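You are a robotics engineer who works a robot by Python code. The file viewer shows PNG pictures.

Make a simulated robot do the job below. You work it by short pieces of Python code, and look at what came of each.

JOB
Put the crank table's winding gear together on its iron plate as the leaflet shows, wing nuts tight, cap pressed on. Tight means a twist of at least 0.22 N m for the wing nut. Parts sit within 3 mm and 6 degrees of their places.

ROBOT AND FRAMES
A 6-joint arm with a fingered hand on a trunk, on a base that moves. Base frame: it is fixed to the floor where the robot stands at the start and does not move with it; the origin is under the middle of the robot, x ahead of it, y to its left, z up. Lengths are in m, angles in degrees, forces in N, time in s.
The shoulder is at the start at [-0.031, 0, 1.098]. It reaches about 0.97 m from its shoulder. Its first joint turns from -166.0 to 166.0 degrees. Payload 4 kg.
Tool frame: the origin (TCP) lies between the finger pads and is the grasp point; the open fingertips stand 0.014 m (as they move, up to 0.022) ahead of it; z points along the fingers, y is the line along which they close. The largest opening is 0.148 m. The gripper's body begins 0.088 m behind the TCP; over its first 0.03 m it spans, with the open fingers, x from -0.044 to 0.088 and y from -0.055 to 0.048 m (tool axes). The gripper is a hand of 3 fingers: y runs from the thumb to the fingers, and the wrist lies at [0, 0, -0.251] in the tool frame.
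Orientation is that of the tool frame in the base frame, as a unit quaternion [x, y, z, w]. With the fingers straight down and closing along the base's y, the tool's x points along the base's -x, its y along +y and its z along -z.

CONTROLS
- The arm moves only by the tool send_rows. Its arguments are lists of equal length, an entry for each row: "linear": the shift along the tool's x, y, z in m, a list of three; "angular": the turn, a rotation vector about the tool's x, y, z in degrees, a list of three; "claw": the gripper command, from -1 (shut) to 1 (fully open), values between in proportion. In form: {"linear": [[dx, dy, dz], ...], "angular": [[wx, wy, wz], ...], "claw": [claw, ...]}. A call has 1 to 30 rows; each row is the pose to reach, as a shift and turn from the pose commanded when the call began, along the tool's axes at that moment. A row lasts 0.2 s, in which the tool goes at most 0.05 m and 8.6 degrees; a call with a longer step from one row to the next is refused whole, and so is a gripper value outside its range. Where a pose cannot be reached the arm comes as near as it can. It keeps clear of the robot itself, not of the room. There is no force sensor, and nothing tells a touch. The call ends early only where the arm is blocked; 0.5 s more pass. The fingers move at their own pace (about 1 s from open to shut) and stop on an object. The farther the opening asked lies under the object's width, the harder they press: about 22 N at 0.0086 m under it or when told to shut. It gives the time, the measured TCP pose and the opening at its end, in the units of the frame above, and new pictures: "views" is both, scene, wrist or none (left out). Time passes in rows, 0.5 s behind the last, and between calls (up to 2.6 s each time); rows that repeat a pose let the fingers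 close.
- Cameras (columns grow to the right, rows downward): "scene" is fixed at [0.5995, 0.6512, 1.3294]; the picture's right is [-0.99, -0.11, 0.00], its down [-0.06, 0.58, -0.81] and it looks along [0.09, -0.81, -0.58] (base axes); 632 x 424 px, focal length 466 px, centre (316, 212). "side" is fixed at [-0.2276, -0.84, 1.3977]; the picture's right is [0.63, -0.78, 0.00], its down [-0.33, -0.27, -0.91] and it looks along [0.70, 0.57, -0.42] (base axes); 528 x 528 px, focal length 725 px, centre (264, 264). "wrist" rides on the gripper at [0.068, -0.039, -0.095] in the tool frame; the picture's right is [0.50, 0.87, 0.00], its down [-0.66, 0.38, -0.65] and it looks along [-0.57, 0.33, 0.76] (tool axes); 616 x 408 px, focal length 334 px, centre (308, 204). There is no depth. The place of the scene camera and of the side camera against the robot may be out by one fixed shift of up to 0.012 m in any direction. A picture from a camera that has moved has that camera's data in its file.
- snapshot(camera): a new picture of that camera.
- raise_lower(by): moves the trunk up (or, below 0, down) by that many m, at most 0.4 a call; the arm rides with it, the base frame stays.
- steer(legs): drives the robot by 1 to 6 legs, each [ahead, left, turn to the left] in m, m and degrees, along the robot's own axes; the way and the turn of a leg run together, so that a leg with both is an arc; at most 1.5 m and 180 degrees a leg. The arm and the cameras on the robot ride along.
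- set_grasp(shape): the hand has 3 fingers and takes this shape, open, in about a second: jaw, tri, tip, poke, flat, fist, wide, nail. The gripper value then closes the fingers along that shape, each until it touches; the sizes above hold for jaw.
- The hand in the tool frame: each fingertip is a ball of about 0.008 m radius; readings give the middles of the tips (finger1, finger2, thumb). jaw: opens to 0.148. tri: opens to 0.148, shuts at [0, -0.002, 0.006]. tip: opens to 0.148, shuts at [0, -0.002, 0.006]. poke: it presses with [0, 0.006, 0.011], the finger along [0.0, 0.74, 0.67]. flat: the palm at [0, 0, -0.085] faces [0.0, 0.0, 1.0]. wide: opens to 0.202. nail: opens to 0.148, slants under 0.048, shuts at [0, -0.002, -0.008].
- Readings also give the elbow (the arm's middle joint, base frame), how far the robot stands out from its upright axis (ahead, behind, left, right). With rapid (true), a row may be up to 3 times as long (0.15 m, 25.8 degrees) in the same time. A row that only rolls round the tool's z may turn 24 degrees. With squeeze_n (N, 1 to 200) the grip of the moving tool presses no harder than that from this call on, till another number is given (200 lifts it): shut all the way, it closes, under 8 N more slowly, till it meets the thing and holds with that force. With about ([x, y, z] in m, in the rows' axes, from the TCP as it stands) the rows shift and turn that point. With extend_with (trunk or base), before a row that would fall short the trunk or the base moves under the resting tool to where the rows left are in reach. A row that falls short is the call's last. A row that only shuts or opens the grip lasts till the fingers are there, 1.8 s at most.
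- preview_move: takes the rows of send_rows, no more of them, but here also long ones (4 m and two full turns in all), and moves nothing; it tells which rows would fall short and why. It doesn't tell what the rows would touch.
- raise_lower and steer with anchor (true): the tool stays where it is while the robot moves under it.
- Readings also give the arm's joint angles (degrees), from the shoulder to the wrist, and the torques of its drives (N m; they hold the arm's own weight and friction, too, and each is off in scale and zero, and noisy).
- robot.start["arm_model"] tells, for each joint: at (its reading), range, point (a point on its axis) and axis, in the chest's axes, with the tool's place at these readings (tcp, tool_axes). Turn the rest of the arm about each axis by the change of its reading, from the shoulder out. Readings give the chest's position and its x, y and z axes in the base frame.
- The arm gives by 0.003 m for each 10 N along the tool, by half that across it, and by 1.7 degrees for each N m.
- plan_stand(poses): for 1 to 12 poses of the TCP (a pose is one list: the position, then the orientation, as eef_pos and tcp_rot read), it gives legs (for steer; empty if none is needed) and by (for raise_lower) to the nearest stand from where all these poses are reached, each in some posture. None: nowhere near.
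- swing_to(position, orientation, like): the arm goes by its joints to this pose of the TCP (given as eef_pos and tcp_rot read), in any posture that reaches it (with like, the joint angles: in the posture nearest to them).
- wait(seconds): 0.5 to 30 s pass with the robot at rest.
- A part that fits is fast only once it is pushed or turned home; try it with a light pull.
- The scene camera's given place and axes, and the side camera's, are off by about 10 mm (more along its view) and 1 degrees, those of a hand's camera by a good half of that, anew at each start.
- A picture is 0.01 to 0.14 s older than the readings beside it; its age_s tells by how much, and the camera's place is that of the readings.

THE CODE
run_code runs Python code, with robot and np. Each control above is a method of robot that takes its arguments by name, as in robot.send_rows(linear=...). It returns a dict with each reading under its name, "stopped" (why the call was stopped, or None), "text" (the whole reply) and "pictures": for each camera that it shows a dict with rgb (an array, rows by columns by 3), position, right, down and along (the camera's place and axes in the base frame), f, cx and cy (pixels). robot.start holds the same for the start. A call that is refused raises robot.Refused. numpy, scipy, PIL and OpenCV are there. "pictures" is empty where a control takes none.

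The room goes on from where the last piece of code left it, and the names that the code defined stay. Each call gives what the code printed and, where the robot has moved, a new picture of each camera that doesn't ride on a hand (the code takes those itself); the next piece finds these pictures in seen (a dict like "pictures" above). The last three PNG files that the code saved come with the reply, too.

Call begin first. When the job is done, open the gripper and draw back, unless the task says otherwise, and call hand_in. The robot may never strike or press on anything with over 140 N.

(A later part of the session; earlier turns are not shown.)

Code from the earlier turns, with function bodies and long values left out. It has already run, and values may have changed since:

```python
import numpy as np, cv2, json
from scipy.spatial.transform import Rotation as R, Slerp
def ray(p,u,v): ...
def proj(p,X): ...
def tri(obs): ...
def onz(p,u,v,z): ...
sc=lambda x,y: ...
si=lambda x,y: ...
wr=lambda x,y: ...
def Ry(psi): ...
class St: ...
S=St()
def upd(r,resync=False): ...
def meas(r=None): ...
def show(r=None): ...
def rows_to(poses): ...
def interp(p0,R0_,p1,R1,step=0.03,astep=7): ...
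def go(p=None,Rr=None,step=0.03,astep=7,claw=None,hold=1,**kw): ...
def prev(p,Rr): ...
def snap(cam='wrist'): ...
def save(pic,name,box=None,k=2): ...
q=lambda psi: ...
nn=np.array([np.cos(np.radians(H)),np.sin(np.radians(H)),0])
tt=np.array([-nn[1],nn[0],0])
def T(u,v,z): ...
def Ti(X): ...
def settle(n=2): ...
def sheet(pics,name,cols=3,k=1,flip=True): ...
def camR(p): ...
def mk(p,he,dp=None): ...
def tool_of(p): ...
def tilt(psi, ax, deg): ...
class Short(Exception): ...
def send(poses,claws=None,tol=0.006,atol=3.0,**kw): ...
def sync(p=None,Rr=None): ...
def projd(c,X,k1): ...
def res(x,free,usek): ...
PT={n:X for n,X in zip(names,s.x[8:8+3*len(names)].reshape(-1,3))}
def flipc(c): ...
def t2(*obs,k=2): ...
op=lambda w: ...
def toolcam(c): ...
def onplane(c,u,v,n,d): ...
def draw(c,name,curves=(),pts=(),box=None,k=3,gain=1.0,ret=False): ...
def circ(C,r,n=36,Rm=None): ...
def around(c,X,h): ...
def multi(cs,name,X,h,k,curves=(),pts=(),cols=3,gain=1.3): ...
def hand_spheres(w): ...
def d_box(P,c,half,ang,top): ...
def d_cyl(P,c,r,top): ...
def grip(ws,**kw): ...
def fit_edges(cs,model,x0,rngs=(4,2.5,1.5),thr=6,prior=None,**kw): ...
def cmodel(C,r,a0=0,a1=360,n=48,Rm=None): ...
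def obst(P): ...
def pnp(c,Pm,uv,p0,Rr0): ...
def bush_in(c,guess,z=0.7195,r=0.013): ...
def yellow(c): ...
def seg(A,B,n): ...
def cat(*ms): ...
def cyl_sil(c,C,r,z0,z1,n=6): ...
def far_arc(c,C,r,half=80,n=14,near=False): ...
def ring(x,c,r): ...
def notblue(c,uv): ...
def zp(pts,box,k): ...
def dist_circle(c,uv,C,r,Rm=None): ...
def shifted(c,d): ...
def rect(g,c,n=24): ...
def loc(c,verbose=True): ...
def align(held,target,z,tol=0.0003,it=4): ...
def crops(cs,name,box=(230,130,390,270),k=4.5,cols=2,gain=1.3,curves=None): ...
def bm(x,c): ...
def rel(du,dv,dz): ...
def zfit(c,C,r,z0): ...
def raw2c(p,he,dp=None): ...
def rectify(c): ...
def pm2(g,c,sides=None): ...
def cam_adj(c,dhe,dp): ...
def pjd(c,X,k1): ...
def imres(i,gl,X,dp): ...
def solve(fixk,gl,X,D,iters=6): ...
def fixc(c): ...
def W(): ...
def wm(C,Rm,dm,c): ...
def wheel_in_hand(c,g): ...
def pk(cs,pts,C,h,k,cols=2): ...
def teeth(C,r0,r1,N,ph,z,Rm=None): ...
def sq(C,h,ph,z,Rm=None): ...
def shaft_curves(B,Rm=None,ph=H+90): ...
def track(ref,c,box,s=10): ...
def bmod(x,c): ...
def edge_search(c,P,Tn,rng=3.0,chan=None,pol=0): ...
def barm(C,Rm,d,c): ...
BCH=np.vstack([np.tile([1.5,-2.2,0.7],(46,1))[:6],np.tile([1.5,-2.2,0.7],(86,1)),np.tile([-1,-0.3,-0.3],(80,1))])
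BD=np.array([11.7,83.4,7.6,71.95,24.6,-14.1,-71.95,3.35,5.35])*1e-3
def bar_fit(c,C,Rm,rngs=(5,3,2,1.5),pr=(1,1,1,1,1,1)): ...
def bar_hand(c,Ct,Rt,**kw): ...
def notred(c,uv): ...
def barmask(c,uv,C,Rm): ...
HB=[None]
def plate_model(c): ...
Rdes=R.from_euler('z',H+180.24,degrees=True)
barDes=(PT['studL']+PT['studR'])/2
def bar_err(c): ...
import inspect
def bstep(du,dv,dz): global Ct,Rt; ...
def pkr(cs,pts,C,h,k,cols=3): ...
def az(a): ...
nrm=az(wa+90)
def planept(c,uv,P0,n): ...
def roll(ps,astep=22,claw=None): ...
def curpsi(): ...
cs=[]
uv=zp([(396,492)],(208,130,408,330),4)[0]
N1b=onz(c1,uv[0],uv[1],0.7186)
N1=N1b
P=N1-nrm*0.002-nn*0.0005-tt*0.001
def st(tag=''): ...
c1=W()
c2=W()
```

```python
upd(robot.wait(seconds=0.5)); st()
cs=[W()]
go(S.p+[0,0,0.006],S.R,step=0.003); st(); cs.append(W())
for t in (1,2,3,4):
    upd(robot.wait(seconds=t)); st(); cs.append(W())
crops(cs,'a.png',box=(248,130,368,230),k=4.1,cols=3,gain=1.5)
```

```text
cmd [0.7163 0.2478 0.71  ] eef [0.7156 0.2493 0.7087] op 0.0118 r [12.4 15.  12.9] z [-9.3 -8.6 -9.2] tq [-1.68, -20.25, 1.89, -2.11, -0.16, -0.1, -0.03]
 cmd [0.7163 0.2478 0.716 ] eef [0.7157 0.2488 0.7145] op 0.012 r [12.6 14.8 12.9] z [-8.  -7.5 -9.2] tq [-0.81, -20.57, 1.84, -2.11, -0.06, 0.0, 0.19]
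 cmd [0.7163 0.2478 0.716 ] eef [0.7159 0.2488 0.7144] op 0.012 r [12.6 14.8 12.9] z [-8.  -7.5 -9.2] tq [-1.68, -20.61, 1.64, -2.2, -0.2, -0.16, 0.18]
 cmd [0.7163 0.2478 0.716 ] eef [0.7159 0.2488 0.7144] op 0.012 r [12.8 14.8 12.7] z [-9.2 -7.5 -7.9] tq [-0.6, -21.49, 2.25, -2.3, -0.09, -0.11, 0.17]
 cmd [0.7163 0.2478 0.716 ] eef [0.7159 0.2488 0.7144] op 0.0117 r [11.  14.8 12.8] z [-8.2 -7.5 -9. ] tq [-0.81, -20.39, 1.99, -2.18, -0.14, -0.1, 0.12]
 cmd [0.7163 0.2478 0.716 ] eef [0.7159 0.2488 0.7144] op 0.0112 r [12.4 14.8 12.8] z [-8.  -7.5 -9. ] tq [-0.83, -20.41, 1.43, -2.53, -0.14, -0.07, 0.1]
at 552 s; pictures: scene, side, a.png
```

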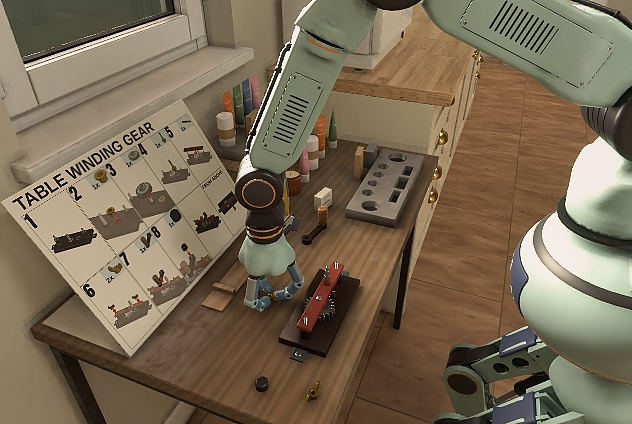

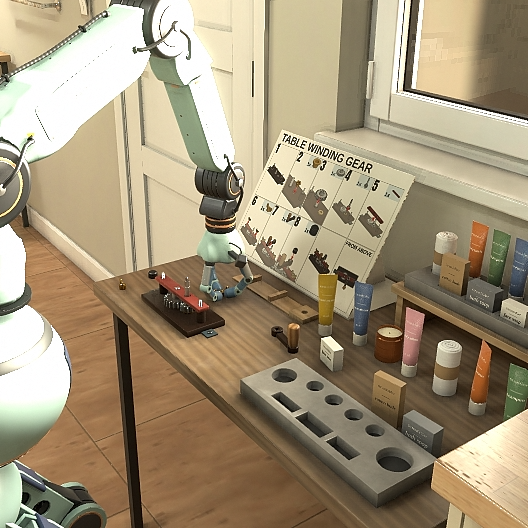

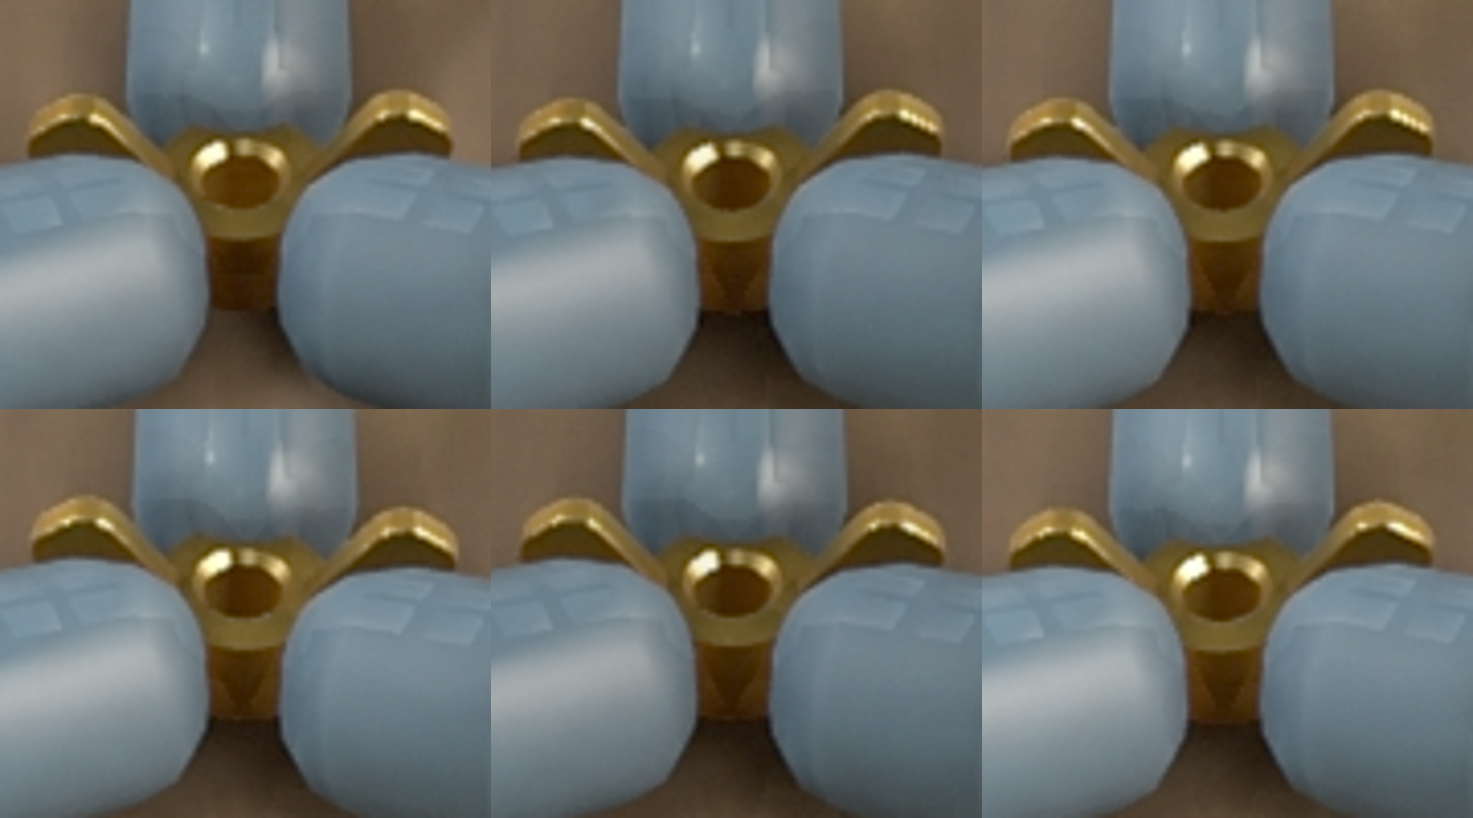

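```python
cheld=cs[1]
go(np.r_[S.p[:2],0.7108],37.5,step=0.003); st()
grip([0.016,0.024,0.032,0.032],squeeze_n=5); st()
cN=W()
go(np.r_[S.p[:2],0.80],37.5,step=0.02)
SL=PT['studL'] if np.linalg.norm(PT['studL'][:2]-T(0.6181,0.3121,0)[:2])<0.01 else T(*PT['studL'])
print(Ti(SL), PT)
go(np.r_[SL[:2],0.80],37.5)
cb=[]
for ps in (37.5,-22.5,-82.5,-142.5,-202.5):
    roll(ps); cb.append(W())
sheet(cb+[cN],'a.png',cols=3,k=0.8,flip=False)
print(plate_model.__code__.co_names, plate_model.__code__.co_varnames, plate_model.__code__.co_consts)
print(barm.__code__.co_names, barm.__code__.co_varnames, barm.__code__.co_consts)
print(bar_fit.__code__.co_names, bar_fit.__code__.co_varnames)
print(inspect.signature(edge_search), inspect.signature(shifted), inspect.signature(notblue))
```

```text
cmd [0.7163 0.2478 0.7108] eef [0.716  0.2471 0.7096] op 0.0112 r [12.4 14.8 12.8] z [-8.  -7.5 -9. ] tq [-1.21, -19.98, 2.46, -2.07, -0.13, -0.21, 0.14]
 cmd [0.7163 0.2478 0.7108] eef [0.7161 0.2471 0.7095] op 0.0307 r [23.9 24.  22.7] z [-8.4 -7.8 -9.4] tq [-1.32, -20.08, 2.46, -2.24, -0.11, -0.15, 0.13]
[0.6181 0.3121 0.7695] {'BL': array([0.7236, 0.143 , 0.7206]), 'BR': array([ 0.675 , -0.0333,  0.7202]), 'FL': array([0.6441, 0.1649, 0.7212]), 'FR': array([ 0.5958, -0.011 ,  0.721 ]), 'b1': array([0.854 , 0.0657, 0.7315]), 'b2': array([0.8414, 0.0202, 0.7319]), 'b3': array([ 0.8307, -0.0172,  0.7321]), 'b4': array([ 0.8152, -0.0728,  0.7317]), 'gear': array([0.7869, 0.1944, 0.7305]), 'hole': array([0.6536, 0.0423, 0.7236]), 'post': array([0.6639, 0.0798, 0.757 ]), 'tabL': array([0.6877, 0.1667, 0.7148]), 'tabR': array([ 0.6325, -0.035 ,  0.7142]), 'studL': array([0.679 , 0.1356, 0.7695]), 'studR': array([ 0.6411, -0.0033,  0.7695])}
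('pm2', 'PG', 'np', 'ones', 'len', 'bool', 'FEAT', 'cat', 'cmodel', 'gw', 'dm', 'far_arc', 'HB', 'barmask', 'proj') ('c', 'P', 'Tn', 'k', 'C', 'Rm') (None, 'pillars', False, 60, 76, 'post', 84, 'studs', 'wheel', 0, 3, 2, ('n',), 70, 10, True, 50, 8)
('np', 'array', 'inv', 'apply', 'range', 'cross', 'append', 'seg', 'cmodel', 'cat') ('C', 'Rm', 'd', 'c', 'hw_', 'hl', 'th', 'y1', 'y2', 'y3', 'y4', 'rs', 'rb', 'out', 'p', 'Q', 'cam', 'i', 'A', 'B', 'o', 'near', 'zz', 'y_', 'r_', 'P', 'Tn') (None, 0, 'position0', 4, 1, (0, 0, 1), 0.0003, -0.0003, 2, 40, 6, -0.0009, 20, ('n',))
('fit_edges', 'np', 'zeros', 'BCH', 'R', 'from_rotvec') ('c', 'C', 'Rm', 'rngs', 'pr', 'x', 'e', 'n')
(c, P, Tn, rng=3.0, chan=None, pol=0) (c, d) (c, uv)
at 562 s; pictures: scene, side, a.png
```

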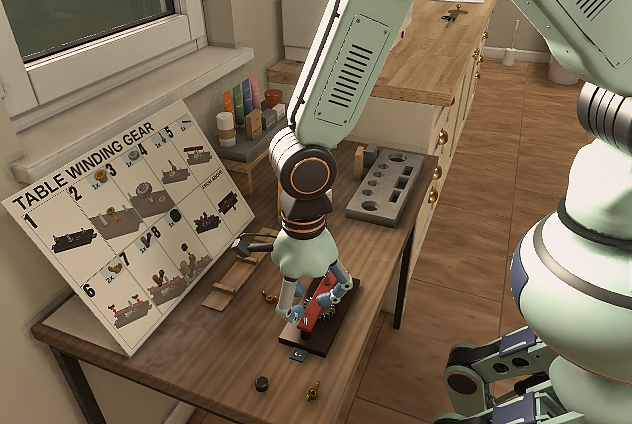

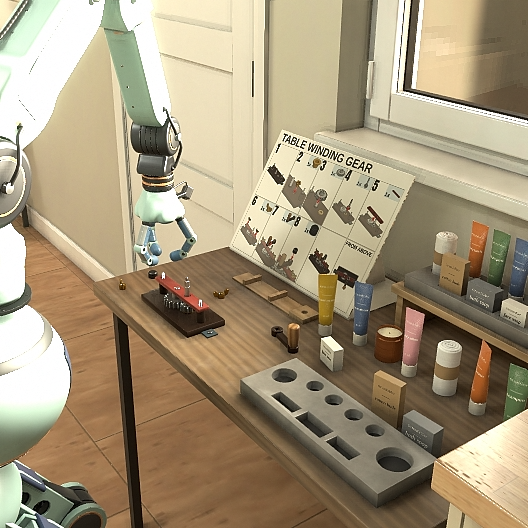

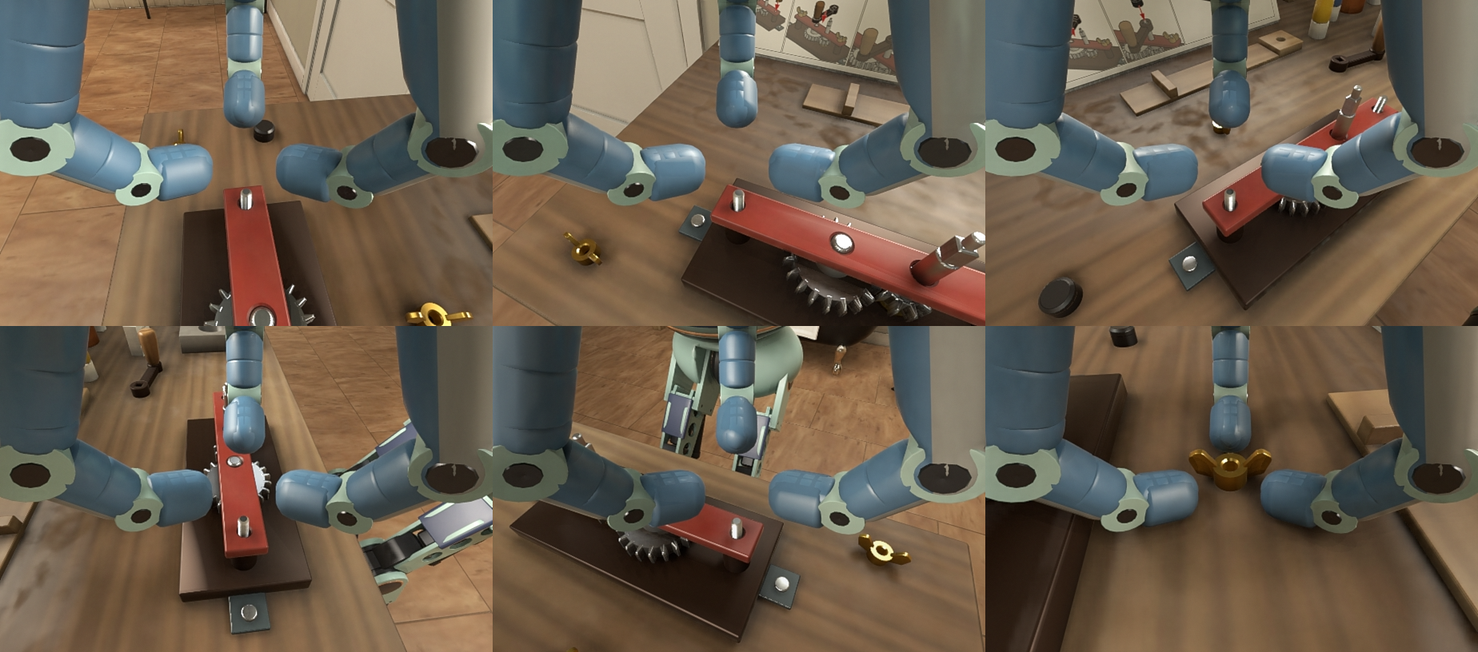

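```python
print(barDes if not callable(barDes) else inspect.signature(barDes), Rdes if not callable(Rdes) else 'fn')
Cb=(PT['studL']+PT['studR'])/2; Cb[2]=0.7575; Rb=Rdes
HB[0]=lambda c:(Cb,Rb)
cl=[loc(c) for c in cb]
m=barm(Cb,Rb,BD,cl[0]); print(type(m),len(m),m[0].shape)
multi(cl,'a.png',PT['studL']-[0,0,0.012],60,4,curves=[m[0],circ(PT['studL'],0.0022),circ(PT['studL']-[0,0,0.001],0.003)],cols=3,gain=1.3)
```

```text
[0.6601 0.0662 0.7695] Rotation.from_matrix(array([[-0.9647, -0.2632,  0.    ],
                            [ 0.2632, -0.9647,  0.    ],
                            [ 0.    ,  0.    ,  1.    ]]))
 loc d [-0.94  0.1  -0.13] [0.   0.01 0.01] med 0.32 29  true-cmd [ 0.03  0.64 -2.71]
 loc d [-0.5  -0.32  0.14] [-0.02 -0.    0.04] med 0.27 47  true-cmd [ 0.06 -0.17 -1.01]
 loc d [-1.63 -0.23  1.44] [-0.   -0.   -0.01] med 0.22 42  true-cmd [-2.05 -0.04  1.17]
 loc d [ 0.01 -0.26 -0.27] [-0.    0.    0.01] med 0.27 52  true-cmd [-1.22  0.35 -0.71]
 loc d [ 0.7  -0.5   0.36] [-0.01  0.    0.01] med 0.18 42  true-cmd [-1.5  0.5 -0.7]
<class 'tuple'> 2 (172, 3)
at 562 s; pictures: a.png
```

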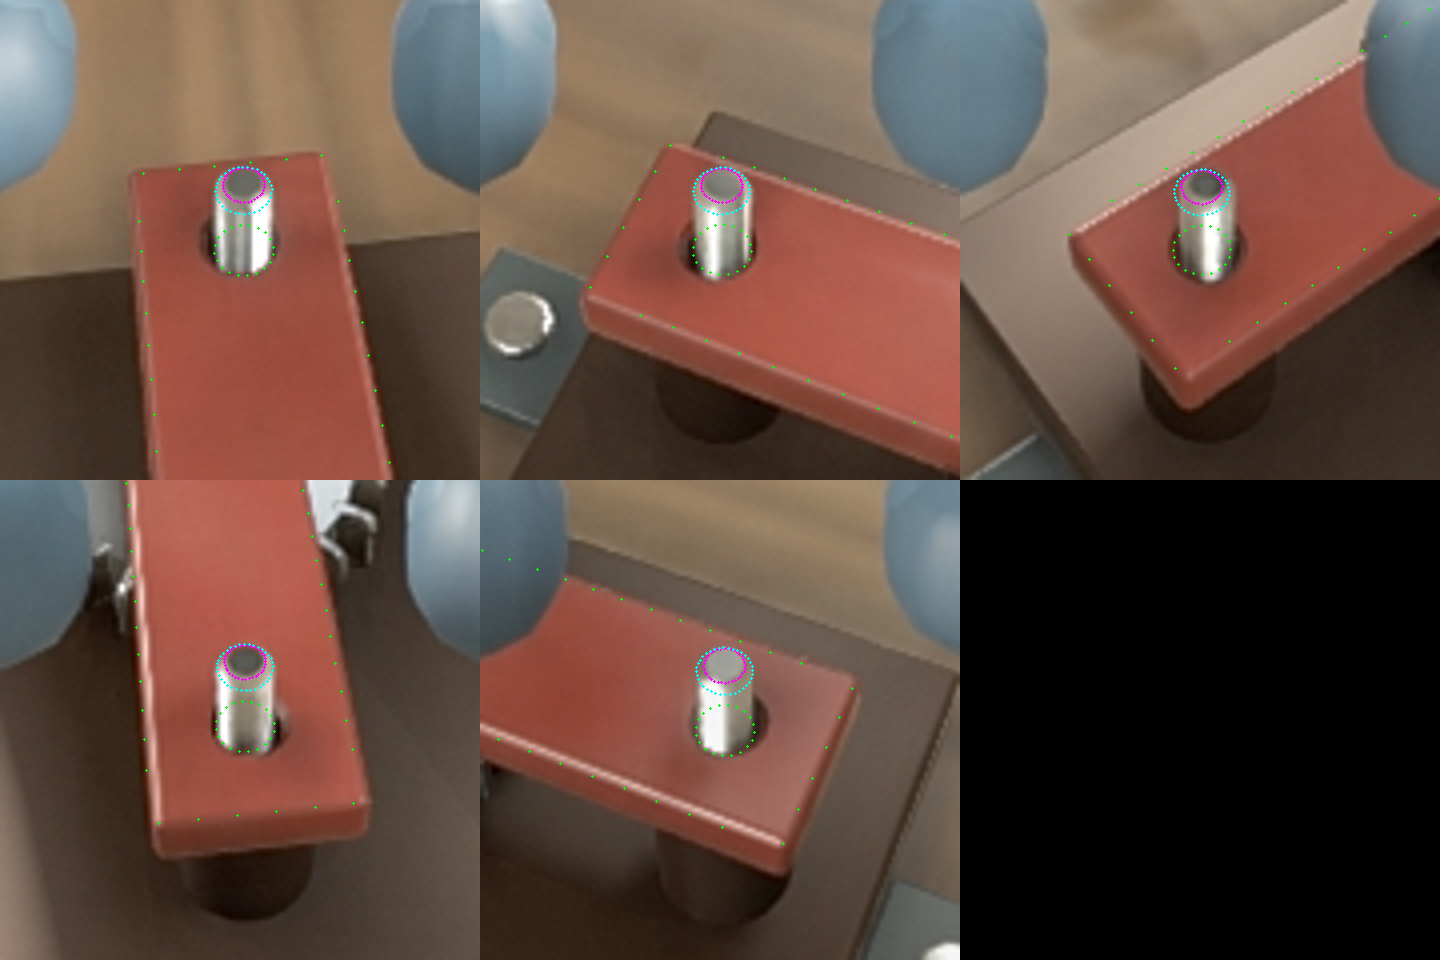

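```python
tc=toolcam(cheld)
uv=zp([(239,178)],(248,130,368,230),4.1)[0]
Nt=onz(tc,uv[0],uv[1],-0.0086); print(Nt*1e3)
def nutcurves(Nt,ez=np.array([0,0,1.0]),h=0.0086):
    return [circ(Nt,0.0038),circ(Nt,0.0076),circ(Nt+ez*h,0.0076)]
draw(tc,'a.png',nutcurves(Nt),box=(258,135,358,225),k=10,gain=1.5)
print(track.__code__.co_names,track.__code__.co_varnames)
for c in cs: print(track(cheld,c,(294,162,320,184)))
draw(cN,'b.png',[circ(N1,0.0038),circ(N1,0.0076),circ(N1-[0,0,0.0085],0.0076)],box=(248,125,368,225),k=8,gain=1.5)
```

```text
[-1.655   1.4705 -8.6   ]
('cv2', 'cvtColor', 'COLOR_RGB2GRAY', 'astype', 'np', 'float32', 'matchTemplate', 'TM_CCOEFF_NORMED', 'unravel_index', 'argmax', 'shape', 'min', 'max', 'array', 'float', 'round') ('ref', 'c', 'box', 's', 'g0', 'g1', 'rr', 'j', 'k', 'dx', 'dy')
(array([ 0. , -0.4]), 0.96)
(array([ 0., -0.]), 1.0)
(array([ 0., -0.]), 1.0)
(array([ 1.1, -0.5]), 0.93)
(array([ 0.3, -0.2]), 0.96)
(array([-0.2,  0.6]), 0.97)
at 562 s; pictures: a.png, b.png
```

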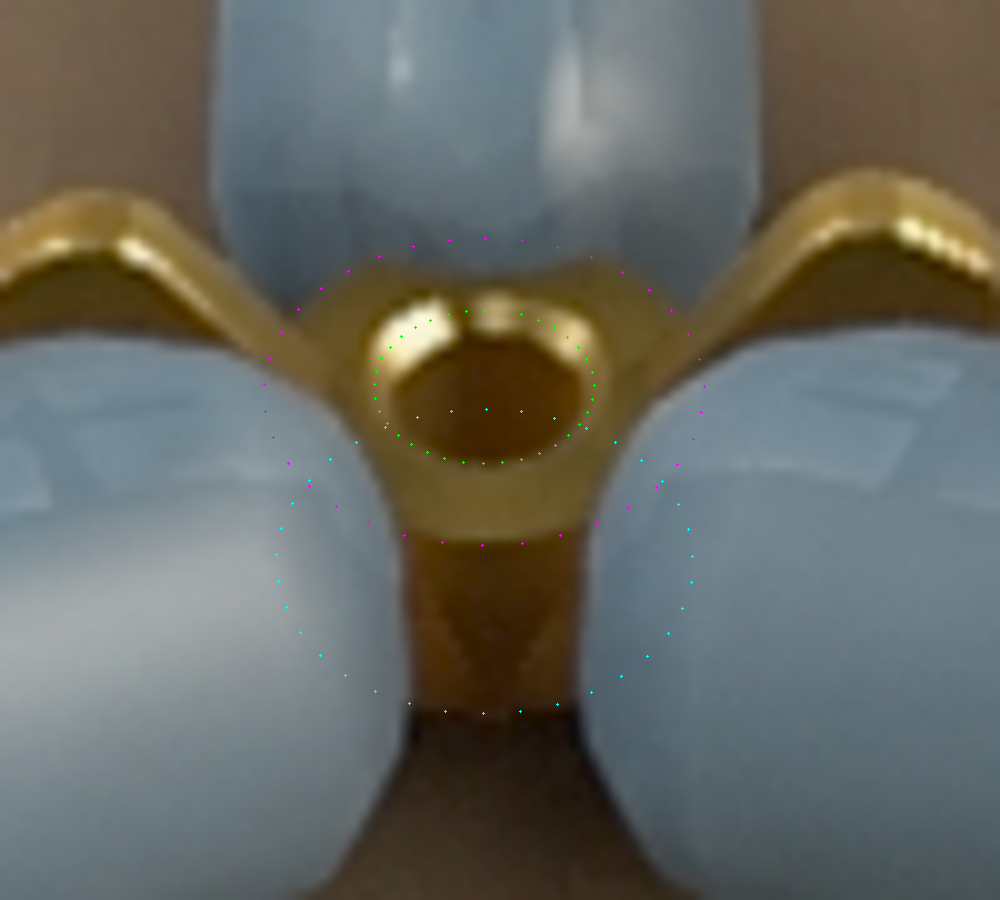

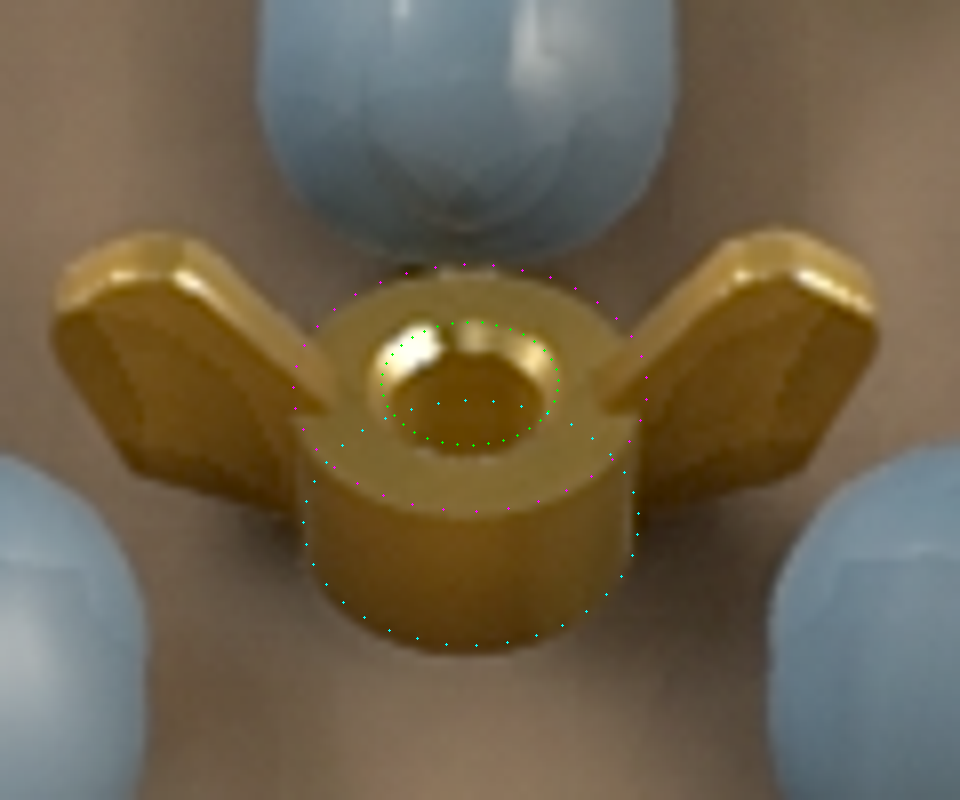

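```python
from scipy.optimize import least_squares
res=[]
for c in cl:
    o=bar_fit(c,Cb,Rb,rngs=(3,2,1.5),pr=(1,1,1,1,1,1)); res.append(o)
    print(np.round((Ti(o[0])-Ti(Cb))*1e3,2), np.round(np.degrees((o[1]*Rb.inv()).as_rotvec()),2), o[2:])
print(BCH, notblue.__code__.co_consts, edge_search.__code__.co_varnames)
P_,T_=plate_model(cl[0]); e=edge_search(cl[0],P_,T_,3); print(type(e),[np.shape(x) for x in e])
```

```text
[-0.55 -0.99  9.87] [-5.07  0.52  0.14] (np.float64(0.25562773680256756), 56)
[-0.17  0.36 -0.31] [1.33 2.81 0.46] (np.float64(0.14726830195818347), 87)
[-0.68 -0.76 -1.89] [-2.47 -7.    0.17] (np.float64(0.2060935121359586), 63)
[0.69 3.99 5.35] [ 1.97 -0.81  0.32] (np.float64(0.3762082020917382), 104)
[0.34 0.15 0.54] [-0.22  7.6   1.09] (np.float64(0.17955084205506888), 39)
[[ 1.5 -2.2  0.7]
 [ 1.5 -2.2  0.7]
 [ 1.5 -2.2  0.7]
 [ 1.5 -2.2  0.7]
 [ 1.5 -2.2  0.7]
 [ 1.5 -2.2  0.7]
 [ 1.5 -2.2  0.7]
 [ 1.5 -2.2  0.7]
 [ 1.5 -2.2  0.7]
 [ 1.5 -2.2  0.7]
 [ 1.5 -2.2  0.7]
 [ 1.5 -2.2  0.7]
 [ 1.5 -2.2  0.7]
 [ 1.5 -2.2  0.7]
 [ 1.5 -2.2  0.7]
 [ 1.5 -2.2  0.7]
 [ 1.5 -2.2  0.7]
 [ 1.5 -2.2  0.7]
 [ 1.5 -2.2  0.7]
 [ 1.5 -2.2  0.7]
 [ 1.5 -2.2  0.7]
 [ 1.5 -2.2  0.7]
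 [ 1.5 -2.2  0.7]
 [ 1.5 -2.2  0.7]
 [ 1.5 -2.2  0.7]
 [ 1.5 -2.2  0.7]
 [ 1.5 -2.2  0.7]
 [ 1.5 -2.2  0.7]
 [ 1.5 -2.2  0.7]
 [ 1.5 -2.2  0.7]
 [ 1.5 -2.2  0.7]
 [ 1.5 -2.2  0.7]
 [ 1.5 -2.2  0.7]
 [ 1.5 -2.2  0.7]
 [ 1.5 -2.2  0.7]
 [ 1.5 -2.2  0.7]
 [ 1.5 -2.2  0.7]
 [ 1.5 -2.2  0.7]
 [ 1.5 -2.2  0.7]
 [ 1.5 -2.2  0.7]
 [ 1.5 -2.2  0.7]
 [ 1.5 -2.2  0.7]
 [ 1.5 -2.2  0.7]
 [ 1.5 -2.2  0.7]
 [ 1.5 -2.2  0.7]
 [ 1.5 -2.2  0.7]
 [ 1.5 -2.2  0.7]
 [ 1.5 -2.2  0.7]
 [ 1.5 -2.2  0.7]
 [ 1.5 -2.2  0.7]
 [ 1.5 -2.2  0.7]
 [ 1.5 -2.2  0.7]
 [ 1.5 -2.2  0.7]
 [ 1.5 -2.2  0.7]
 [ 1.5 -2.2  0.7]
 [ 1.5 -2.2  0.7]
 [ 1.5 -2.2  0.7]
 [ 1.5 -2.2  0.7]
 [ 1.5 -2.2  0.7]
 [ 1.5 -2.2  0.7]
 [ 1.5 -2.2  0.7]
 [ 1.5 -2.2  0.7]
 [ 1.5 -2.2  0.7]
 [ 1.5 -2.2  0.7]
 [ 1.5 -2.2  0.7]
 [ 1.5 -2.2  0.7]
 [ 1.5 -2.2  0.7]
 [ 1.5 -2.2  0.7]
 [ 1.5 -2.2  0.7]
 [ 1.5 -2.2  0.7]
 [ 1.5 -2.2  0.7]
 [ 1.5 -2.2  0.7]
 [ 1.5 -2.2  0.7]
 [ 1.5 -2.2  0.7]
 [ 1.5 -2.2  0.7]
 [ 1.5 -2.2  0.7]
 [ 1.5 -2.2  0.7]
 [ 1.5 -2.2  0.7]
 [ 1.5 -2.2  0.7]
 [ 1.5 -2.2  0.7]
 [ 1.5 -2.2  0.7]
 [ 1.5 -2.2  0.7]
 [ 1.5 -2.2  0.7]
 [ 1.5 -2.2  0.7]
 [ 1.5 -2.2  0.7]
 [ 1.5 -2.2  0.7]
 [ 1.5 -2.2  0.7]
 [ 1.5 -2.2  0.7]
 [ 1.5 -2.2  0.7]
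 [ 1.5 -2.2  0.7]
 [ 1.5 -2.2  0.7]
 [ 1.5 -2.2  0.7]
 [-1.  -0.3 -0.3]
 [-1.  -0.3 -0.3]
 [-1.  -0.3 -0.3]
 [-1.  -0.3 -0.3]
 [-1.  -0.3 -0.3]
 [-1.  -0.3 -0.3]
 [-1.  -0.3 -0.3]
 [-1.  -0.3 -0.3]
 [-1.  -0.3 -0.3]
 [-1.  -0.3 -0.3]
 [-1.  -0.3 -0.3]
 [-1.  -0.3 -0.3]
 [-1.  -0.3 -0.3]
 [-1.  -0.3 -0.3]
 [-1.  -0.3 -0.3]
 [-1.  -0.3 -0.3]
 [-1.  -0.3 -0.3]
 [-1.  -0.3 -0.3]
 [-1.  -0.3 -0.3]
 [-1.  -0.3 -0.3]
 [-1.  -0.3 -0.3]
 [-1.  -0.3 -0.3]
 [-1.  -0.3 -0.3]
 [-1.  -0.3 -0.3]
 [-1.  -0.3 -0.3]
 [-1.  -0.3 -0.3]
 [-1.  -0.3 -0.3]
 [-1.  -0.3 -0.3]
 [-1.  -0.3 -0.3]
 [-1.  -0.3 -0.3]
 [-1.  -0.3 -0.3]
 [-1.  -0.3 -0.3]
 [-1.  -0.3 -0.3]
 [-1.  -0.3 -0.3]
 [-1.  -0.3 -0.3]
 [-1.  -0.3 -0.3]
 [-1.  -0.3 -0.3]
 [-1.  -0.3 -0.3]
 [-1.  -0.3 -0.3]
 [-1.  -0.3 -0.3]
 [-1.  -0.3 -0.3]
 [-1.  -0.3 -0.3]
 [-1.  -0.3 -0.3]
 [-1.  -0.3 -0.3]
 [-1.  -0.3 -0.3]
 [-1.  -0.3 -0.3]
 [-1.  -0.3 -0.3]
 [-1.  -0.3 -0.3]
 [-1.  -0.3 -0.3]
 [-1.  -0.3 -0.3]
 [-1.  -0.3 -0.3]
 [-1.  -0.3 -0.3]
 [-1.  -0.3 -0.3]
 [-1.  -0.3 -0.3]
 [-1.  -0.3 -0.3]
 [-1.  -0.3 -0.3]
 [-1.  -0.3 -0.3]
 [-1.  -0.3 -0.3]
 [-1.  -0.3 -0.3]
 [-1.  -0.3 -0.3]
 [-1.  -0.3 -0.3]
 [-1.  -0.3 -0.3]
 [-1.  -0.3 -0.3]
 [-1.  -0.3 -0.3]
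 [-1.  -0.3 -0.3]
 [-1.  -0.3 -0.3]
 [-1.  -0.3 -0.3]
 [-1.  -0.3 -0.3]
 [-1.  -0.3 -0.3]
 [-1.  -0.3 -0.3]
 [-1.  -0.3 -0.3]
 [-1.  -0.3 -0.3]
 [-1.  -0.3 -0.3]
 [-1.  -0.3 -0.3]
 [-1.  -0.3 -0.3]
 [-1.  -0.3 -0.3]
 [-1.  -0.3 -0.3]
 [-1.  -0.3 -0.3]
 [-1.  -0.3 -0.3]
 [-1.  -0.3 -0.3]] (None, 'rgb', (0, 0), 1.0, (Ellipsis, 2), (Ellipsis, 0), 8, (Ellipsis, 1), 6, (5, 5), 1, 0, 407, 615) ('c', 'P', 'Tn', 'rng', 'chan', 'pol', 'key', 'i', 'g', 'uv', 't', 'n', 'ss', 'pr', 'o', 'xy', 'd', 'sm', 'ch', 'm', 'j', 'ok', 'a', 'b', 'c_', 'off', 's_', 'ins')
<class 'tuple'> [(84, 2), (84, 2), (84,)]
at 562 s; pictures: none, as the robot has not moved
```

```python
def bar_edges(C,Rm,c):
    # silhouette edges of the placed bar: far edges at top, near edges at bottom (chamfer ~0.6 mm)
    hw,hl,th=0.0115,0.0834,0.0083
    cam=Rm.inv().apply(c['position']-C); Ps=[];Ts=[]
    for A,B,o,n in (((hw,-hl),(hw,hl),(1,0),60),((-hw,-hl),(-hw,hl),(-1,0),60),((-hw,hl),(hw,hl),(0,1),10),((-hw,-hl),(hw,-hl),(0,-1),10)):
        A=np.array(A);B=np.array(B);o=np.array(o)
        near=(cam[:2]-A)@o>0
        z=-th+0.0004 if near else -0.0004
        s=np.linspace(0.08,0.92,n) if n<20 else np.linspace(0.02,0.98,n)
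        Q=np.c_[A+(B-A)*s[:,None]-o*0.0002,np.full(n,z)]
        Ps.append(C+Rm.apply(Q)); Ts.append(np.tile(Rm.apply(np.r_[(B-A)/np.linalg.norm(B-A),0]),(n,1)))
    return np.vstack(Ps),np.vstack(Ts)
RED=np.array([1.5,-2.2,0.7])
def esearch(c,P,Tn,rng,red=False,thr=4):
    uv0=proj(c,P); ok=(uv0[:,0]>4)&(uv0[:,0]<611)&(uv0[:,1]>4)&(uv0[:,1]<403)&((P-c['position'])@c['along']>0.02)
    P=P[ok];Tn=Tn[ok]
    if len(P)==0: return P,np.zeros((0,2)),np.zeros((0,2))
    nb=notblue(c,proj(c,P)); P=P[nb];Tn=Tn[nb]
    if len(P)==0: return P,np.zeros((0,2)),np.zeros((0,2))
    uv,n,s=edge_search(c,P,Tn,rng,chan=np.tile(RED,(len(P),1)) if red else None)
    k=np.abs(s)>thr
    return P[k],uv[k],n[k]
x=np.zeros(4)
def bp(x): return Cb+nn*x[0]+tt*x[1]+[0,0,x[2]], R.from_rotvec([0,0,x[3]])*Rb
for rng in (3,2,1.5):
    C_,R_=bp(x); obs=[]
    for c in cl:
        P,uv,n=esearch(c,*bar_edges(C_,R_,c),rng,red=True); obs.append((c,R_.inv().apply(P-C_),uv,n))
    f=lambda x:np.concatenate([((proj(c,bp(x)[0]+bp(x)[1].apply(Q))-uv)*n).sum(1) for c,Q,uv,n in obs])
    s=least_squares(f,x,loss='cauchy',f_scale=0.5,x_scale=0.001); x=s.x
    print(x*1e3,np.median(np.abs(s.fun)),len(s.fun))
Cb,Rb=bp(x); print(Ti(Cb))
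def loc2(c,verbose=True,rngs=(5,2.5,1.5)):
    d=np.zeros(6)
    for rng in rngs:
        c_=shifted(c,d)
        o1=esearch(c_,*plate_model(c_),rng); o2=esearch(c_,*bar_edges(Cb,Rb,c_),rng,red=True)
        P,uv,n=[np.vstack([a,b]) for a,b in zip(o1,o2)]
        f=lambda d:np.r_[((proj(shifted(c,d),P)-uv)*n).sum(1),d[:3]/0.002,d[3:]/0.0015]
        s=least_squares(f,d,loss='cauchy',f_scale=0.5,x_scale=0.001); d=s.x
    c_=shifted(c,d)
    if verbose: print(' loc2 d',np.round(np.r_[d[:3]@nn,d[:3]@tt,d[2]]*1e3,2),np.round(np.degrees(d[3:]),2),'med',round(float(np.median(np.abs(s.fun))),2),len(o1[0]),len(o2[0]),'true-cmd',np.round((Ti(c_['tp'])-Ti(c_['cp']))*1e3,2))
    return c_
cl=[loc2(c) for c in cb]
roll(37.5)
grip([0.018,0.018])
tgt=PT['studL']-Ry(37.5).apply(np.r_[Nt[:2],0])
cs=[]
for z in (0.785,0.7735):
    go(np.r_[tgt[:2],z],37.5,step=0.01); c=loc2(W()); cs.append(c)
crops(cs,'a.png',box=(188,100,428,408),k=3,cols=2,curves=[bar_edges(Cb,Rb,c)[0],plate_model(c)[0],circ(PT['studL'],0.0022)])
```

```text
[-0.3022  0.296   0.0505  9.4672] 0.7179637623587003 343
[-0.467   0.3293  0.1536  9.436 ] 0.5296264563377994 332
[-0.4799  0.3862  0.1812  9.1541] 0.45545868393986455 325
[0.6179 0.2405 0.7577]
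 loc2 d [-0.72  0.57 -1.16] [0.01 0.02 0.02] med 0.3 29 43 true-cmd [ 0.19  1.13 -3.73]
 loc2 d [-1.15 -1.05  0.74] [-0.03 -0.02  0.34] med 0.42 42 98 true-cmd [-0.74 -0.5  -0.39]
 loc2 d [-0.17 -0.18 -0.69] [0.01 0.   0.01] med 0.21 39 69 true-cmd [-0.59  0.02 -0.97]
 loc2 d [ 0.07 -0.36 -0.86] [-0.02  0.   -0.05] med 0.31 47 97 true-cmd [-1.23  0.22 -1.26]
 loc2 d [ 0.58 -0.39  0.53] [-0.01 -0.02  0.01] med 0.26 46 40 true-cmd [-1.58  0.6  -0.56]
 loc2 d [ 0.49  0.3  -1.62] [0.01 0.01 0.11] med 0.26 32 39 true-cmd [-0.33  0.86 -1.25]
 loc2 d [ 0.8   0.52 -1.7 ] [-0.01 -0.02  0.35] med 0.25 26 42 true-cmd [-0.68  0.71 -1.68]
Traceback (most recent call last):
  File "code110", line 51, in <module>
    crops(cs,'a.png',box=(188,100,428,408),k=3,cols=2,curves=[bar_edges(Cb,Rb,c)[0],plate_model(c)[0],circ(PT['studL'],0.0022)])
    ~~~~~^^^^^^^^^^^^^^^^^^^^^^^^^^^^^^^^^^^^^^^^^^^^^^^^^^^^^^^^^^^^^^^^^^^^^^^^^^^^^^^^^^^^^^^^^^^^^^^^^^^^^^^^^^^^^^^^^^^^^^^
  File "code47", line 3, in crops
    ims=[draw(c,None,curves(c) if curves else (),box=box,k=k,gain=gain,ret=True) for c in cs]
                     ~~~~~~^^^
TypeError: 'list' object is not callable
at 568 s; pictures: scene, side
```

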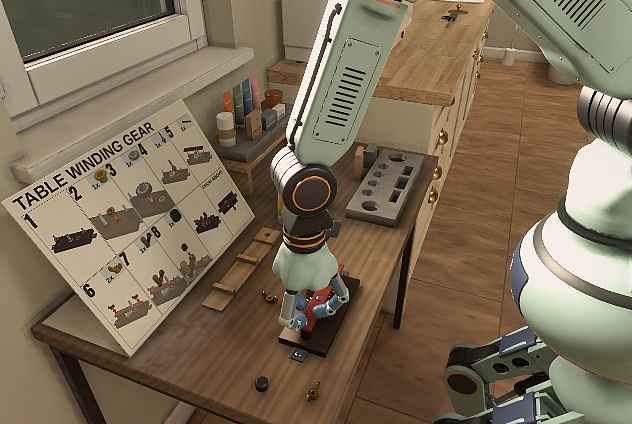

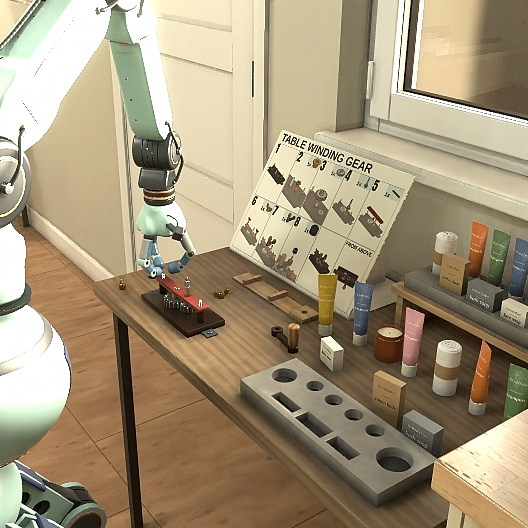

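```python
crops(cs,'a.png',box=(188,100,428,408),k=3,cols=2,curves=lambda c:[bar_edges(Cb,Rb,c)[0],plate_model(c)[0],circ(PT['studL'],0.0022)])
multi(cs,'b.png',PT['studL']-[0,0,0.005],40,9,curves=[circ(PT['studL'],0.0021),circ(PT['studL']-[0,0,0.001],0.003),circ(PT['studL']-[0,0,0.012],0.003)],cols=2)
for c in cs: print(Ti(c['tp']), c['tR'].inv().apply(PT['studL']-c['tp'])*1e3)
```

```text
[0.6179 0.3107 0.7838] [-1.2418  0.6355 14.2486]
[0.6176 0.3106 0.7718] [-1.5169  0.4758  2.3118]
at 568 s; pictures: a.png, b.png
```

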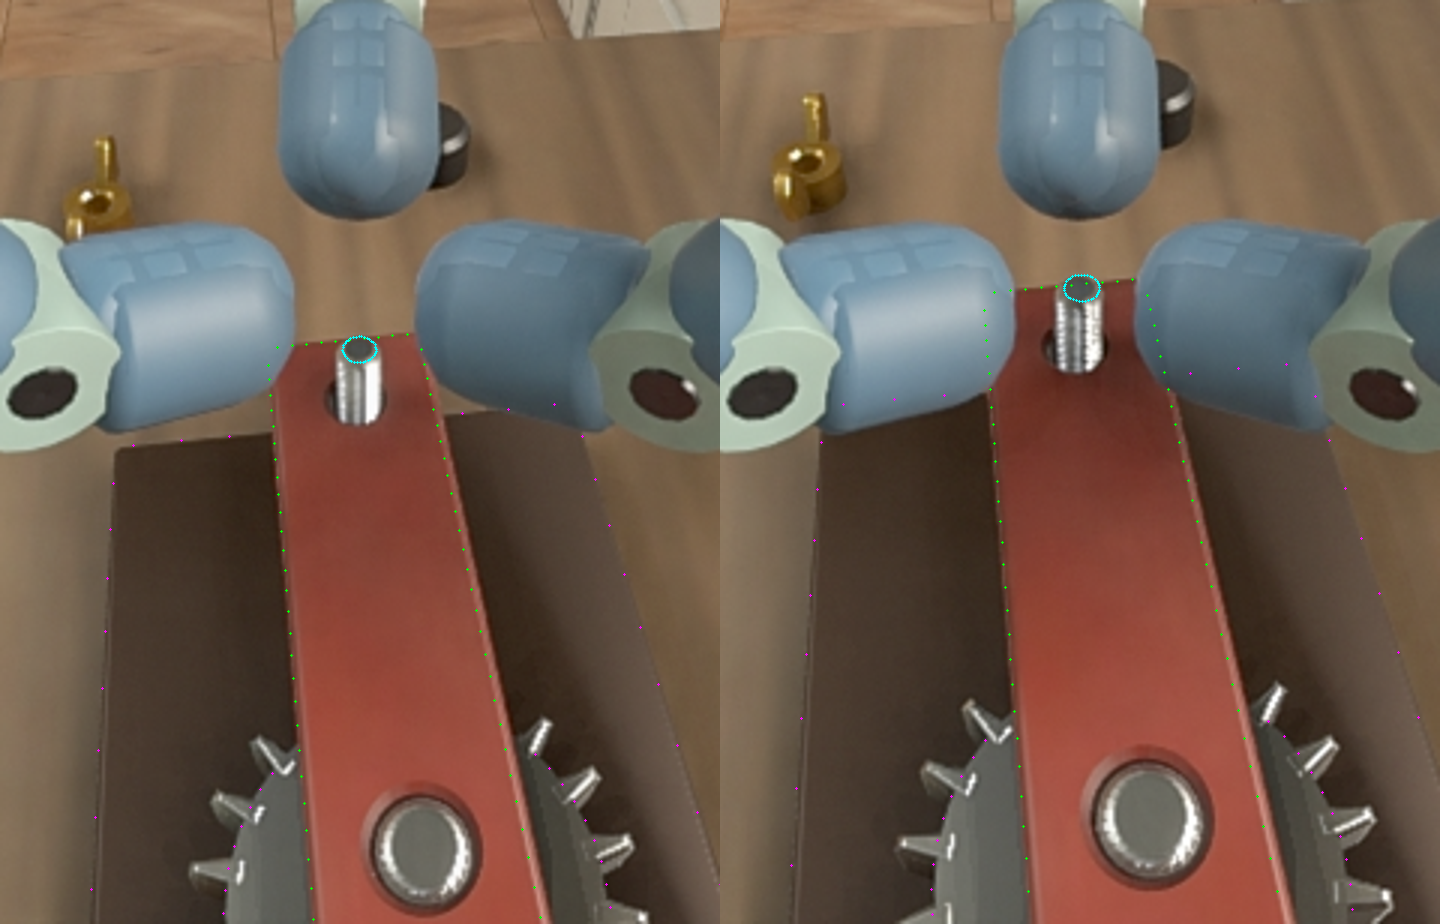

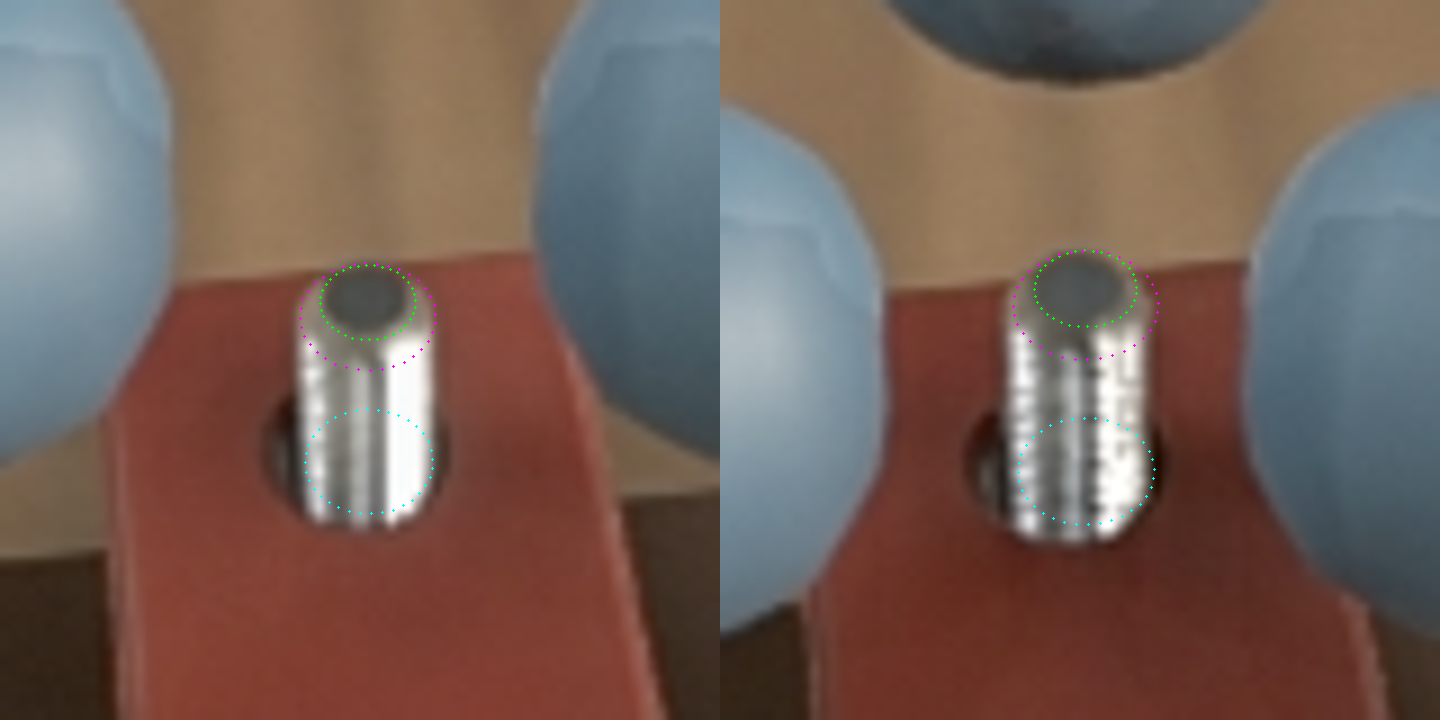

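```python
Nt0=Nt+np.array([-0.0002,0.0001,0])
def nut_in_hand(c):
    d,q=track(cheld,c,(294,162,320,184))
    tc=toolcam(c); uv=proj(tc,Nt0[None])[0]+d
    return onz(tc,uv[0],uv[1],Nt0[2]),d,q
def nut_err(c,stud):
    n_,d,q=nut_in_hand(c)
    B=c['tp']+c['tR'].apply(n_+[0,0,0.0086])
    e=B-stud
    print('   nut px',d,q,'in tool',np.round(n_*1e3,1),'bottom-stud (u,v,z)',np.round(np.array([e@nn,e@tt,e[2]])*1e3,1),'op',S.last['opening'])
    return e,q
go(np.r_[S.p[:2],0.80],37.5)
P=N1-nrm*0.002-tt*0.0012
go(np.r_[P[:2],0.80],37.5,claw=op(0.032))
go(np.r_[P[:2],0.72],37.5,step=0.02)
go(np.r_[P[:2],0.7095],37.5,step=0.004); st()
c0=W()
grip([0.0,0.0],squeeze_n=3); upd(robot.wait(seconds=0.7)); st()
c1=W(); print(nut_in_hand(c1))
t0=S.last['time_s']
if not (0.009<S.last['opening']<0.0145): raise Exception('grip odd')
p=S.p.copy(); R0=S.R
tg=np.r_[tgt[:2],0.787]+nn*0.0005-tt*0.0007
poses=[(p+[0,0,z],R0) for z in (0.004,0.012,0.025,0.045,0.065,0.078)]+[(np.r_[(p+(tg-p)*s)[:2],0.79],R0) for s in (0.12,0.33,0.6,0.85,1)]+[(tg,R0)]
send(poses,[S.claw]*len(poses))
c2=loc2(W()); e,q=nut_err(c2,PT['studL']); cs=[c1,c2]
if q>0.7 and np.linalg.norm(e[:2])<0.004:
    go(S.p-e+[0,0,0.003],S.R,step=0.006,hold=0)
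    c3=loc2(W()); e,q=nut_err(c3,PT['studL']); cs.append(c3)
print(S.last['time_s']-t0)
crops(cs,'a.png',box=(258,130,358,250),k=5,cols=3,gain=1.5,curves=lambda c:[circ(PT['studL'],0.0022)])
```

```text
cmd [0.7162 0.2476 0.7095] eef [0.7152 0.2489 0.7105] op 0.0304 r [23.4 24.  23.9] z [-7.7 -8.5 -8.6] tq [0.22, -19.78, 1.72, -2.28, -0.13, -0.38, 0.03]
 cmd [0.7162 0.2476 0.7095] eef [0.7152 0.2487 0.7102] op 0.0112 r [10.9 15.8 13.5] z [-8.9 -7.7 -8.2] tq [-0.71, -19.29, 0.89, -1.55, -0.11, -0.06, 0.14]
(array([-0.0028,  0.0008, -0.0086]), array([ 3.4, -0.8]), 0.95)
 loc2 d [-1.08  0.09 -0.88] [0.   0.02 0.02] med 0.35 31 37 true-cmd [ 0.69  1.71 -1.53]
   nut px [ 2.7 -0.9] 0.94 in tool [-2.7  1.  -8.6] bottom-stud (u,v,z) [ 2.2  1.6 16. ] op 0.0111
 loc2 d [ 1.03  3.39 -5.71] [ 0.  -0.   0.4] med 0.26 11 43 true-cmd [-0.68  2.83 -5.9 ]
   nut px [ 1.6 -0.9] 0.95 in tool [-2.5  1.3 -8.6] bottom-stud (u,v,z) [-1.8  1.2 -1.4] op 0.0105
3.7999999999999545
at 578 s; pictures: scene, side, a.png
```

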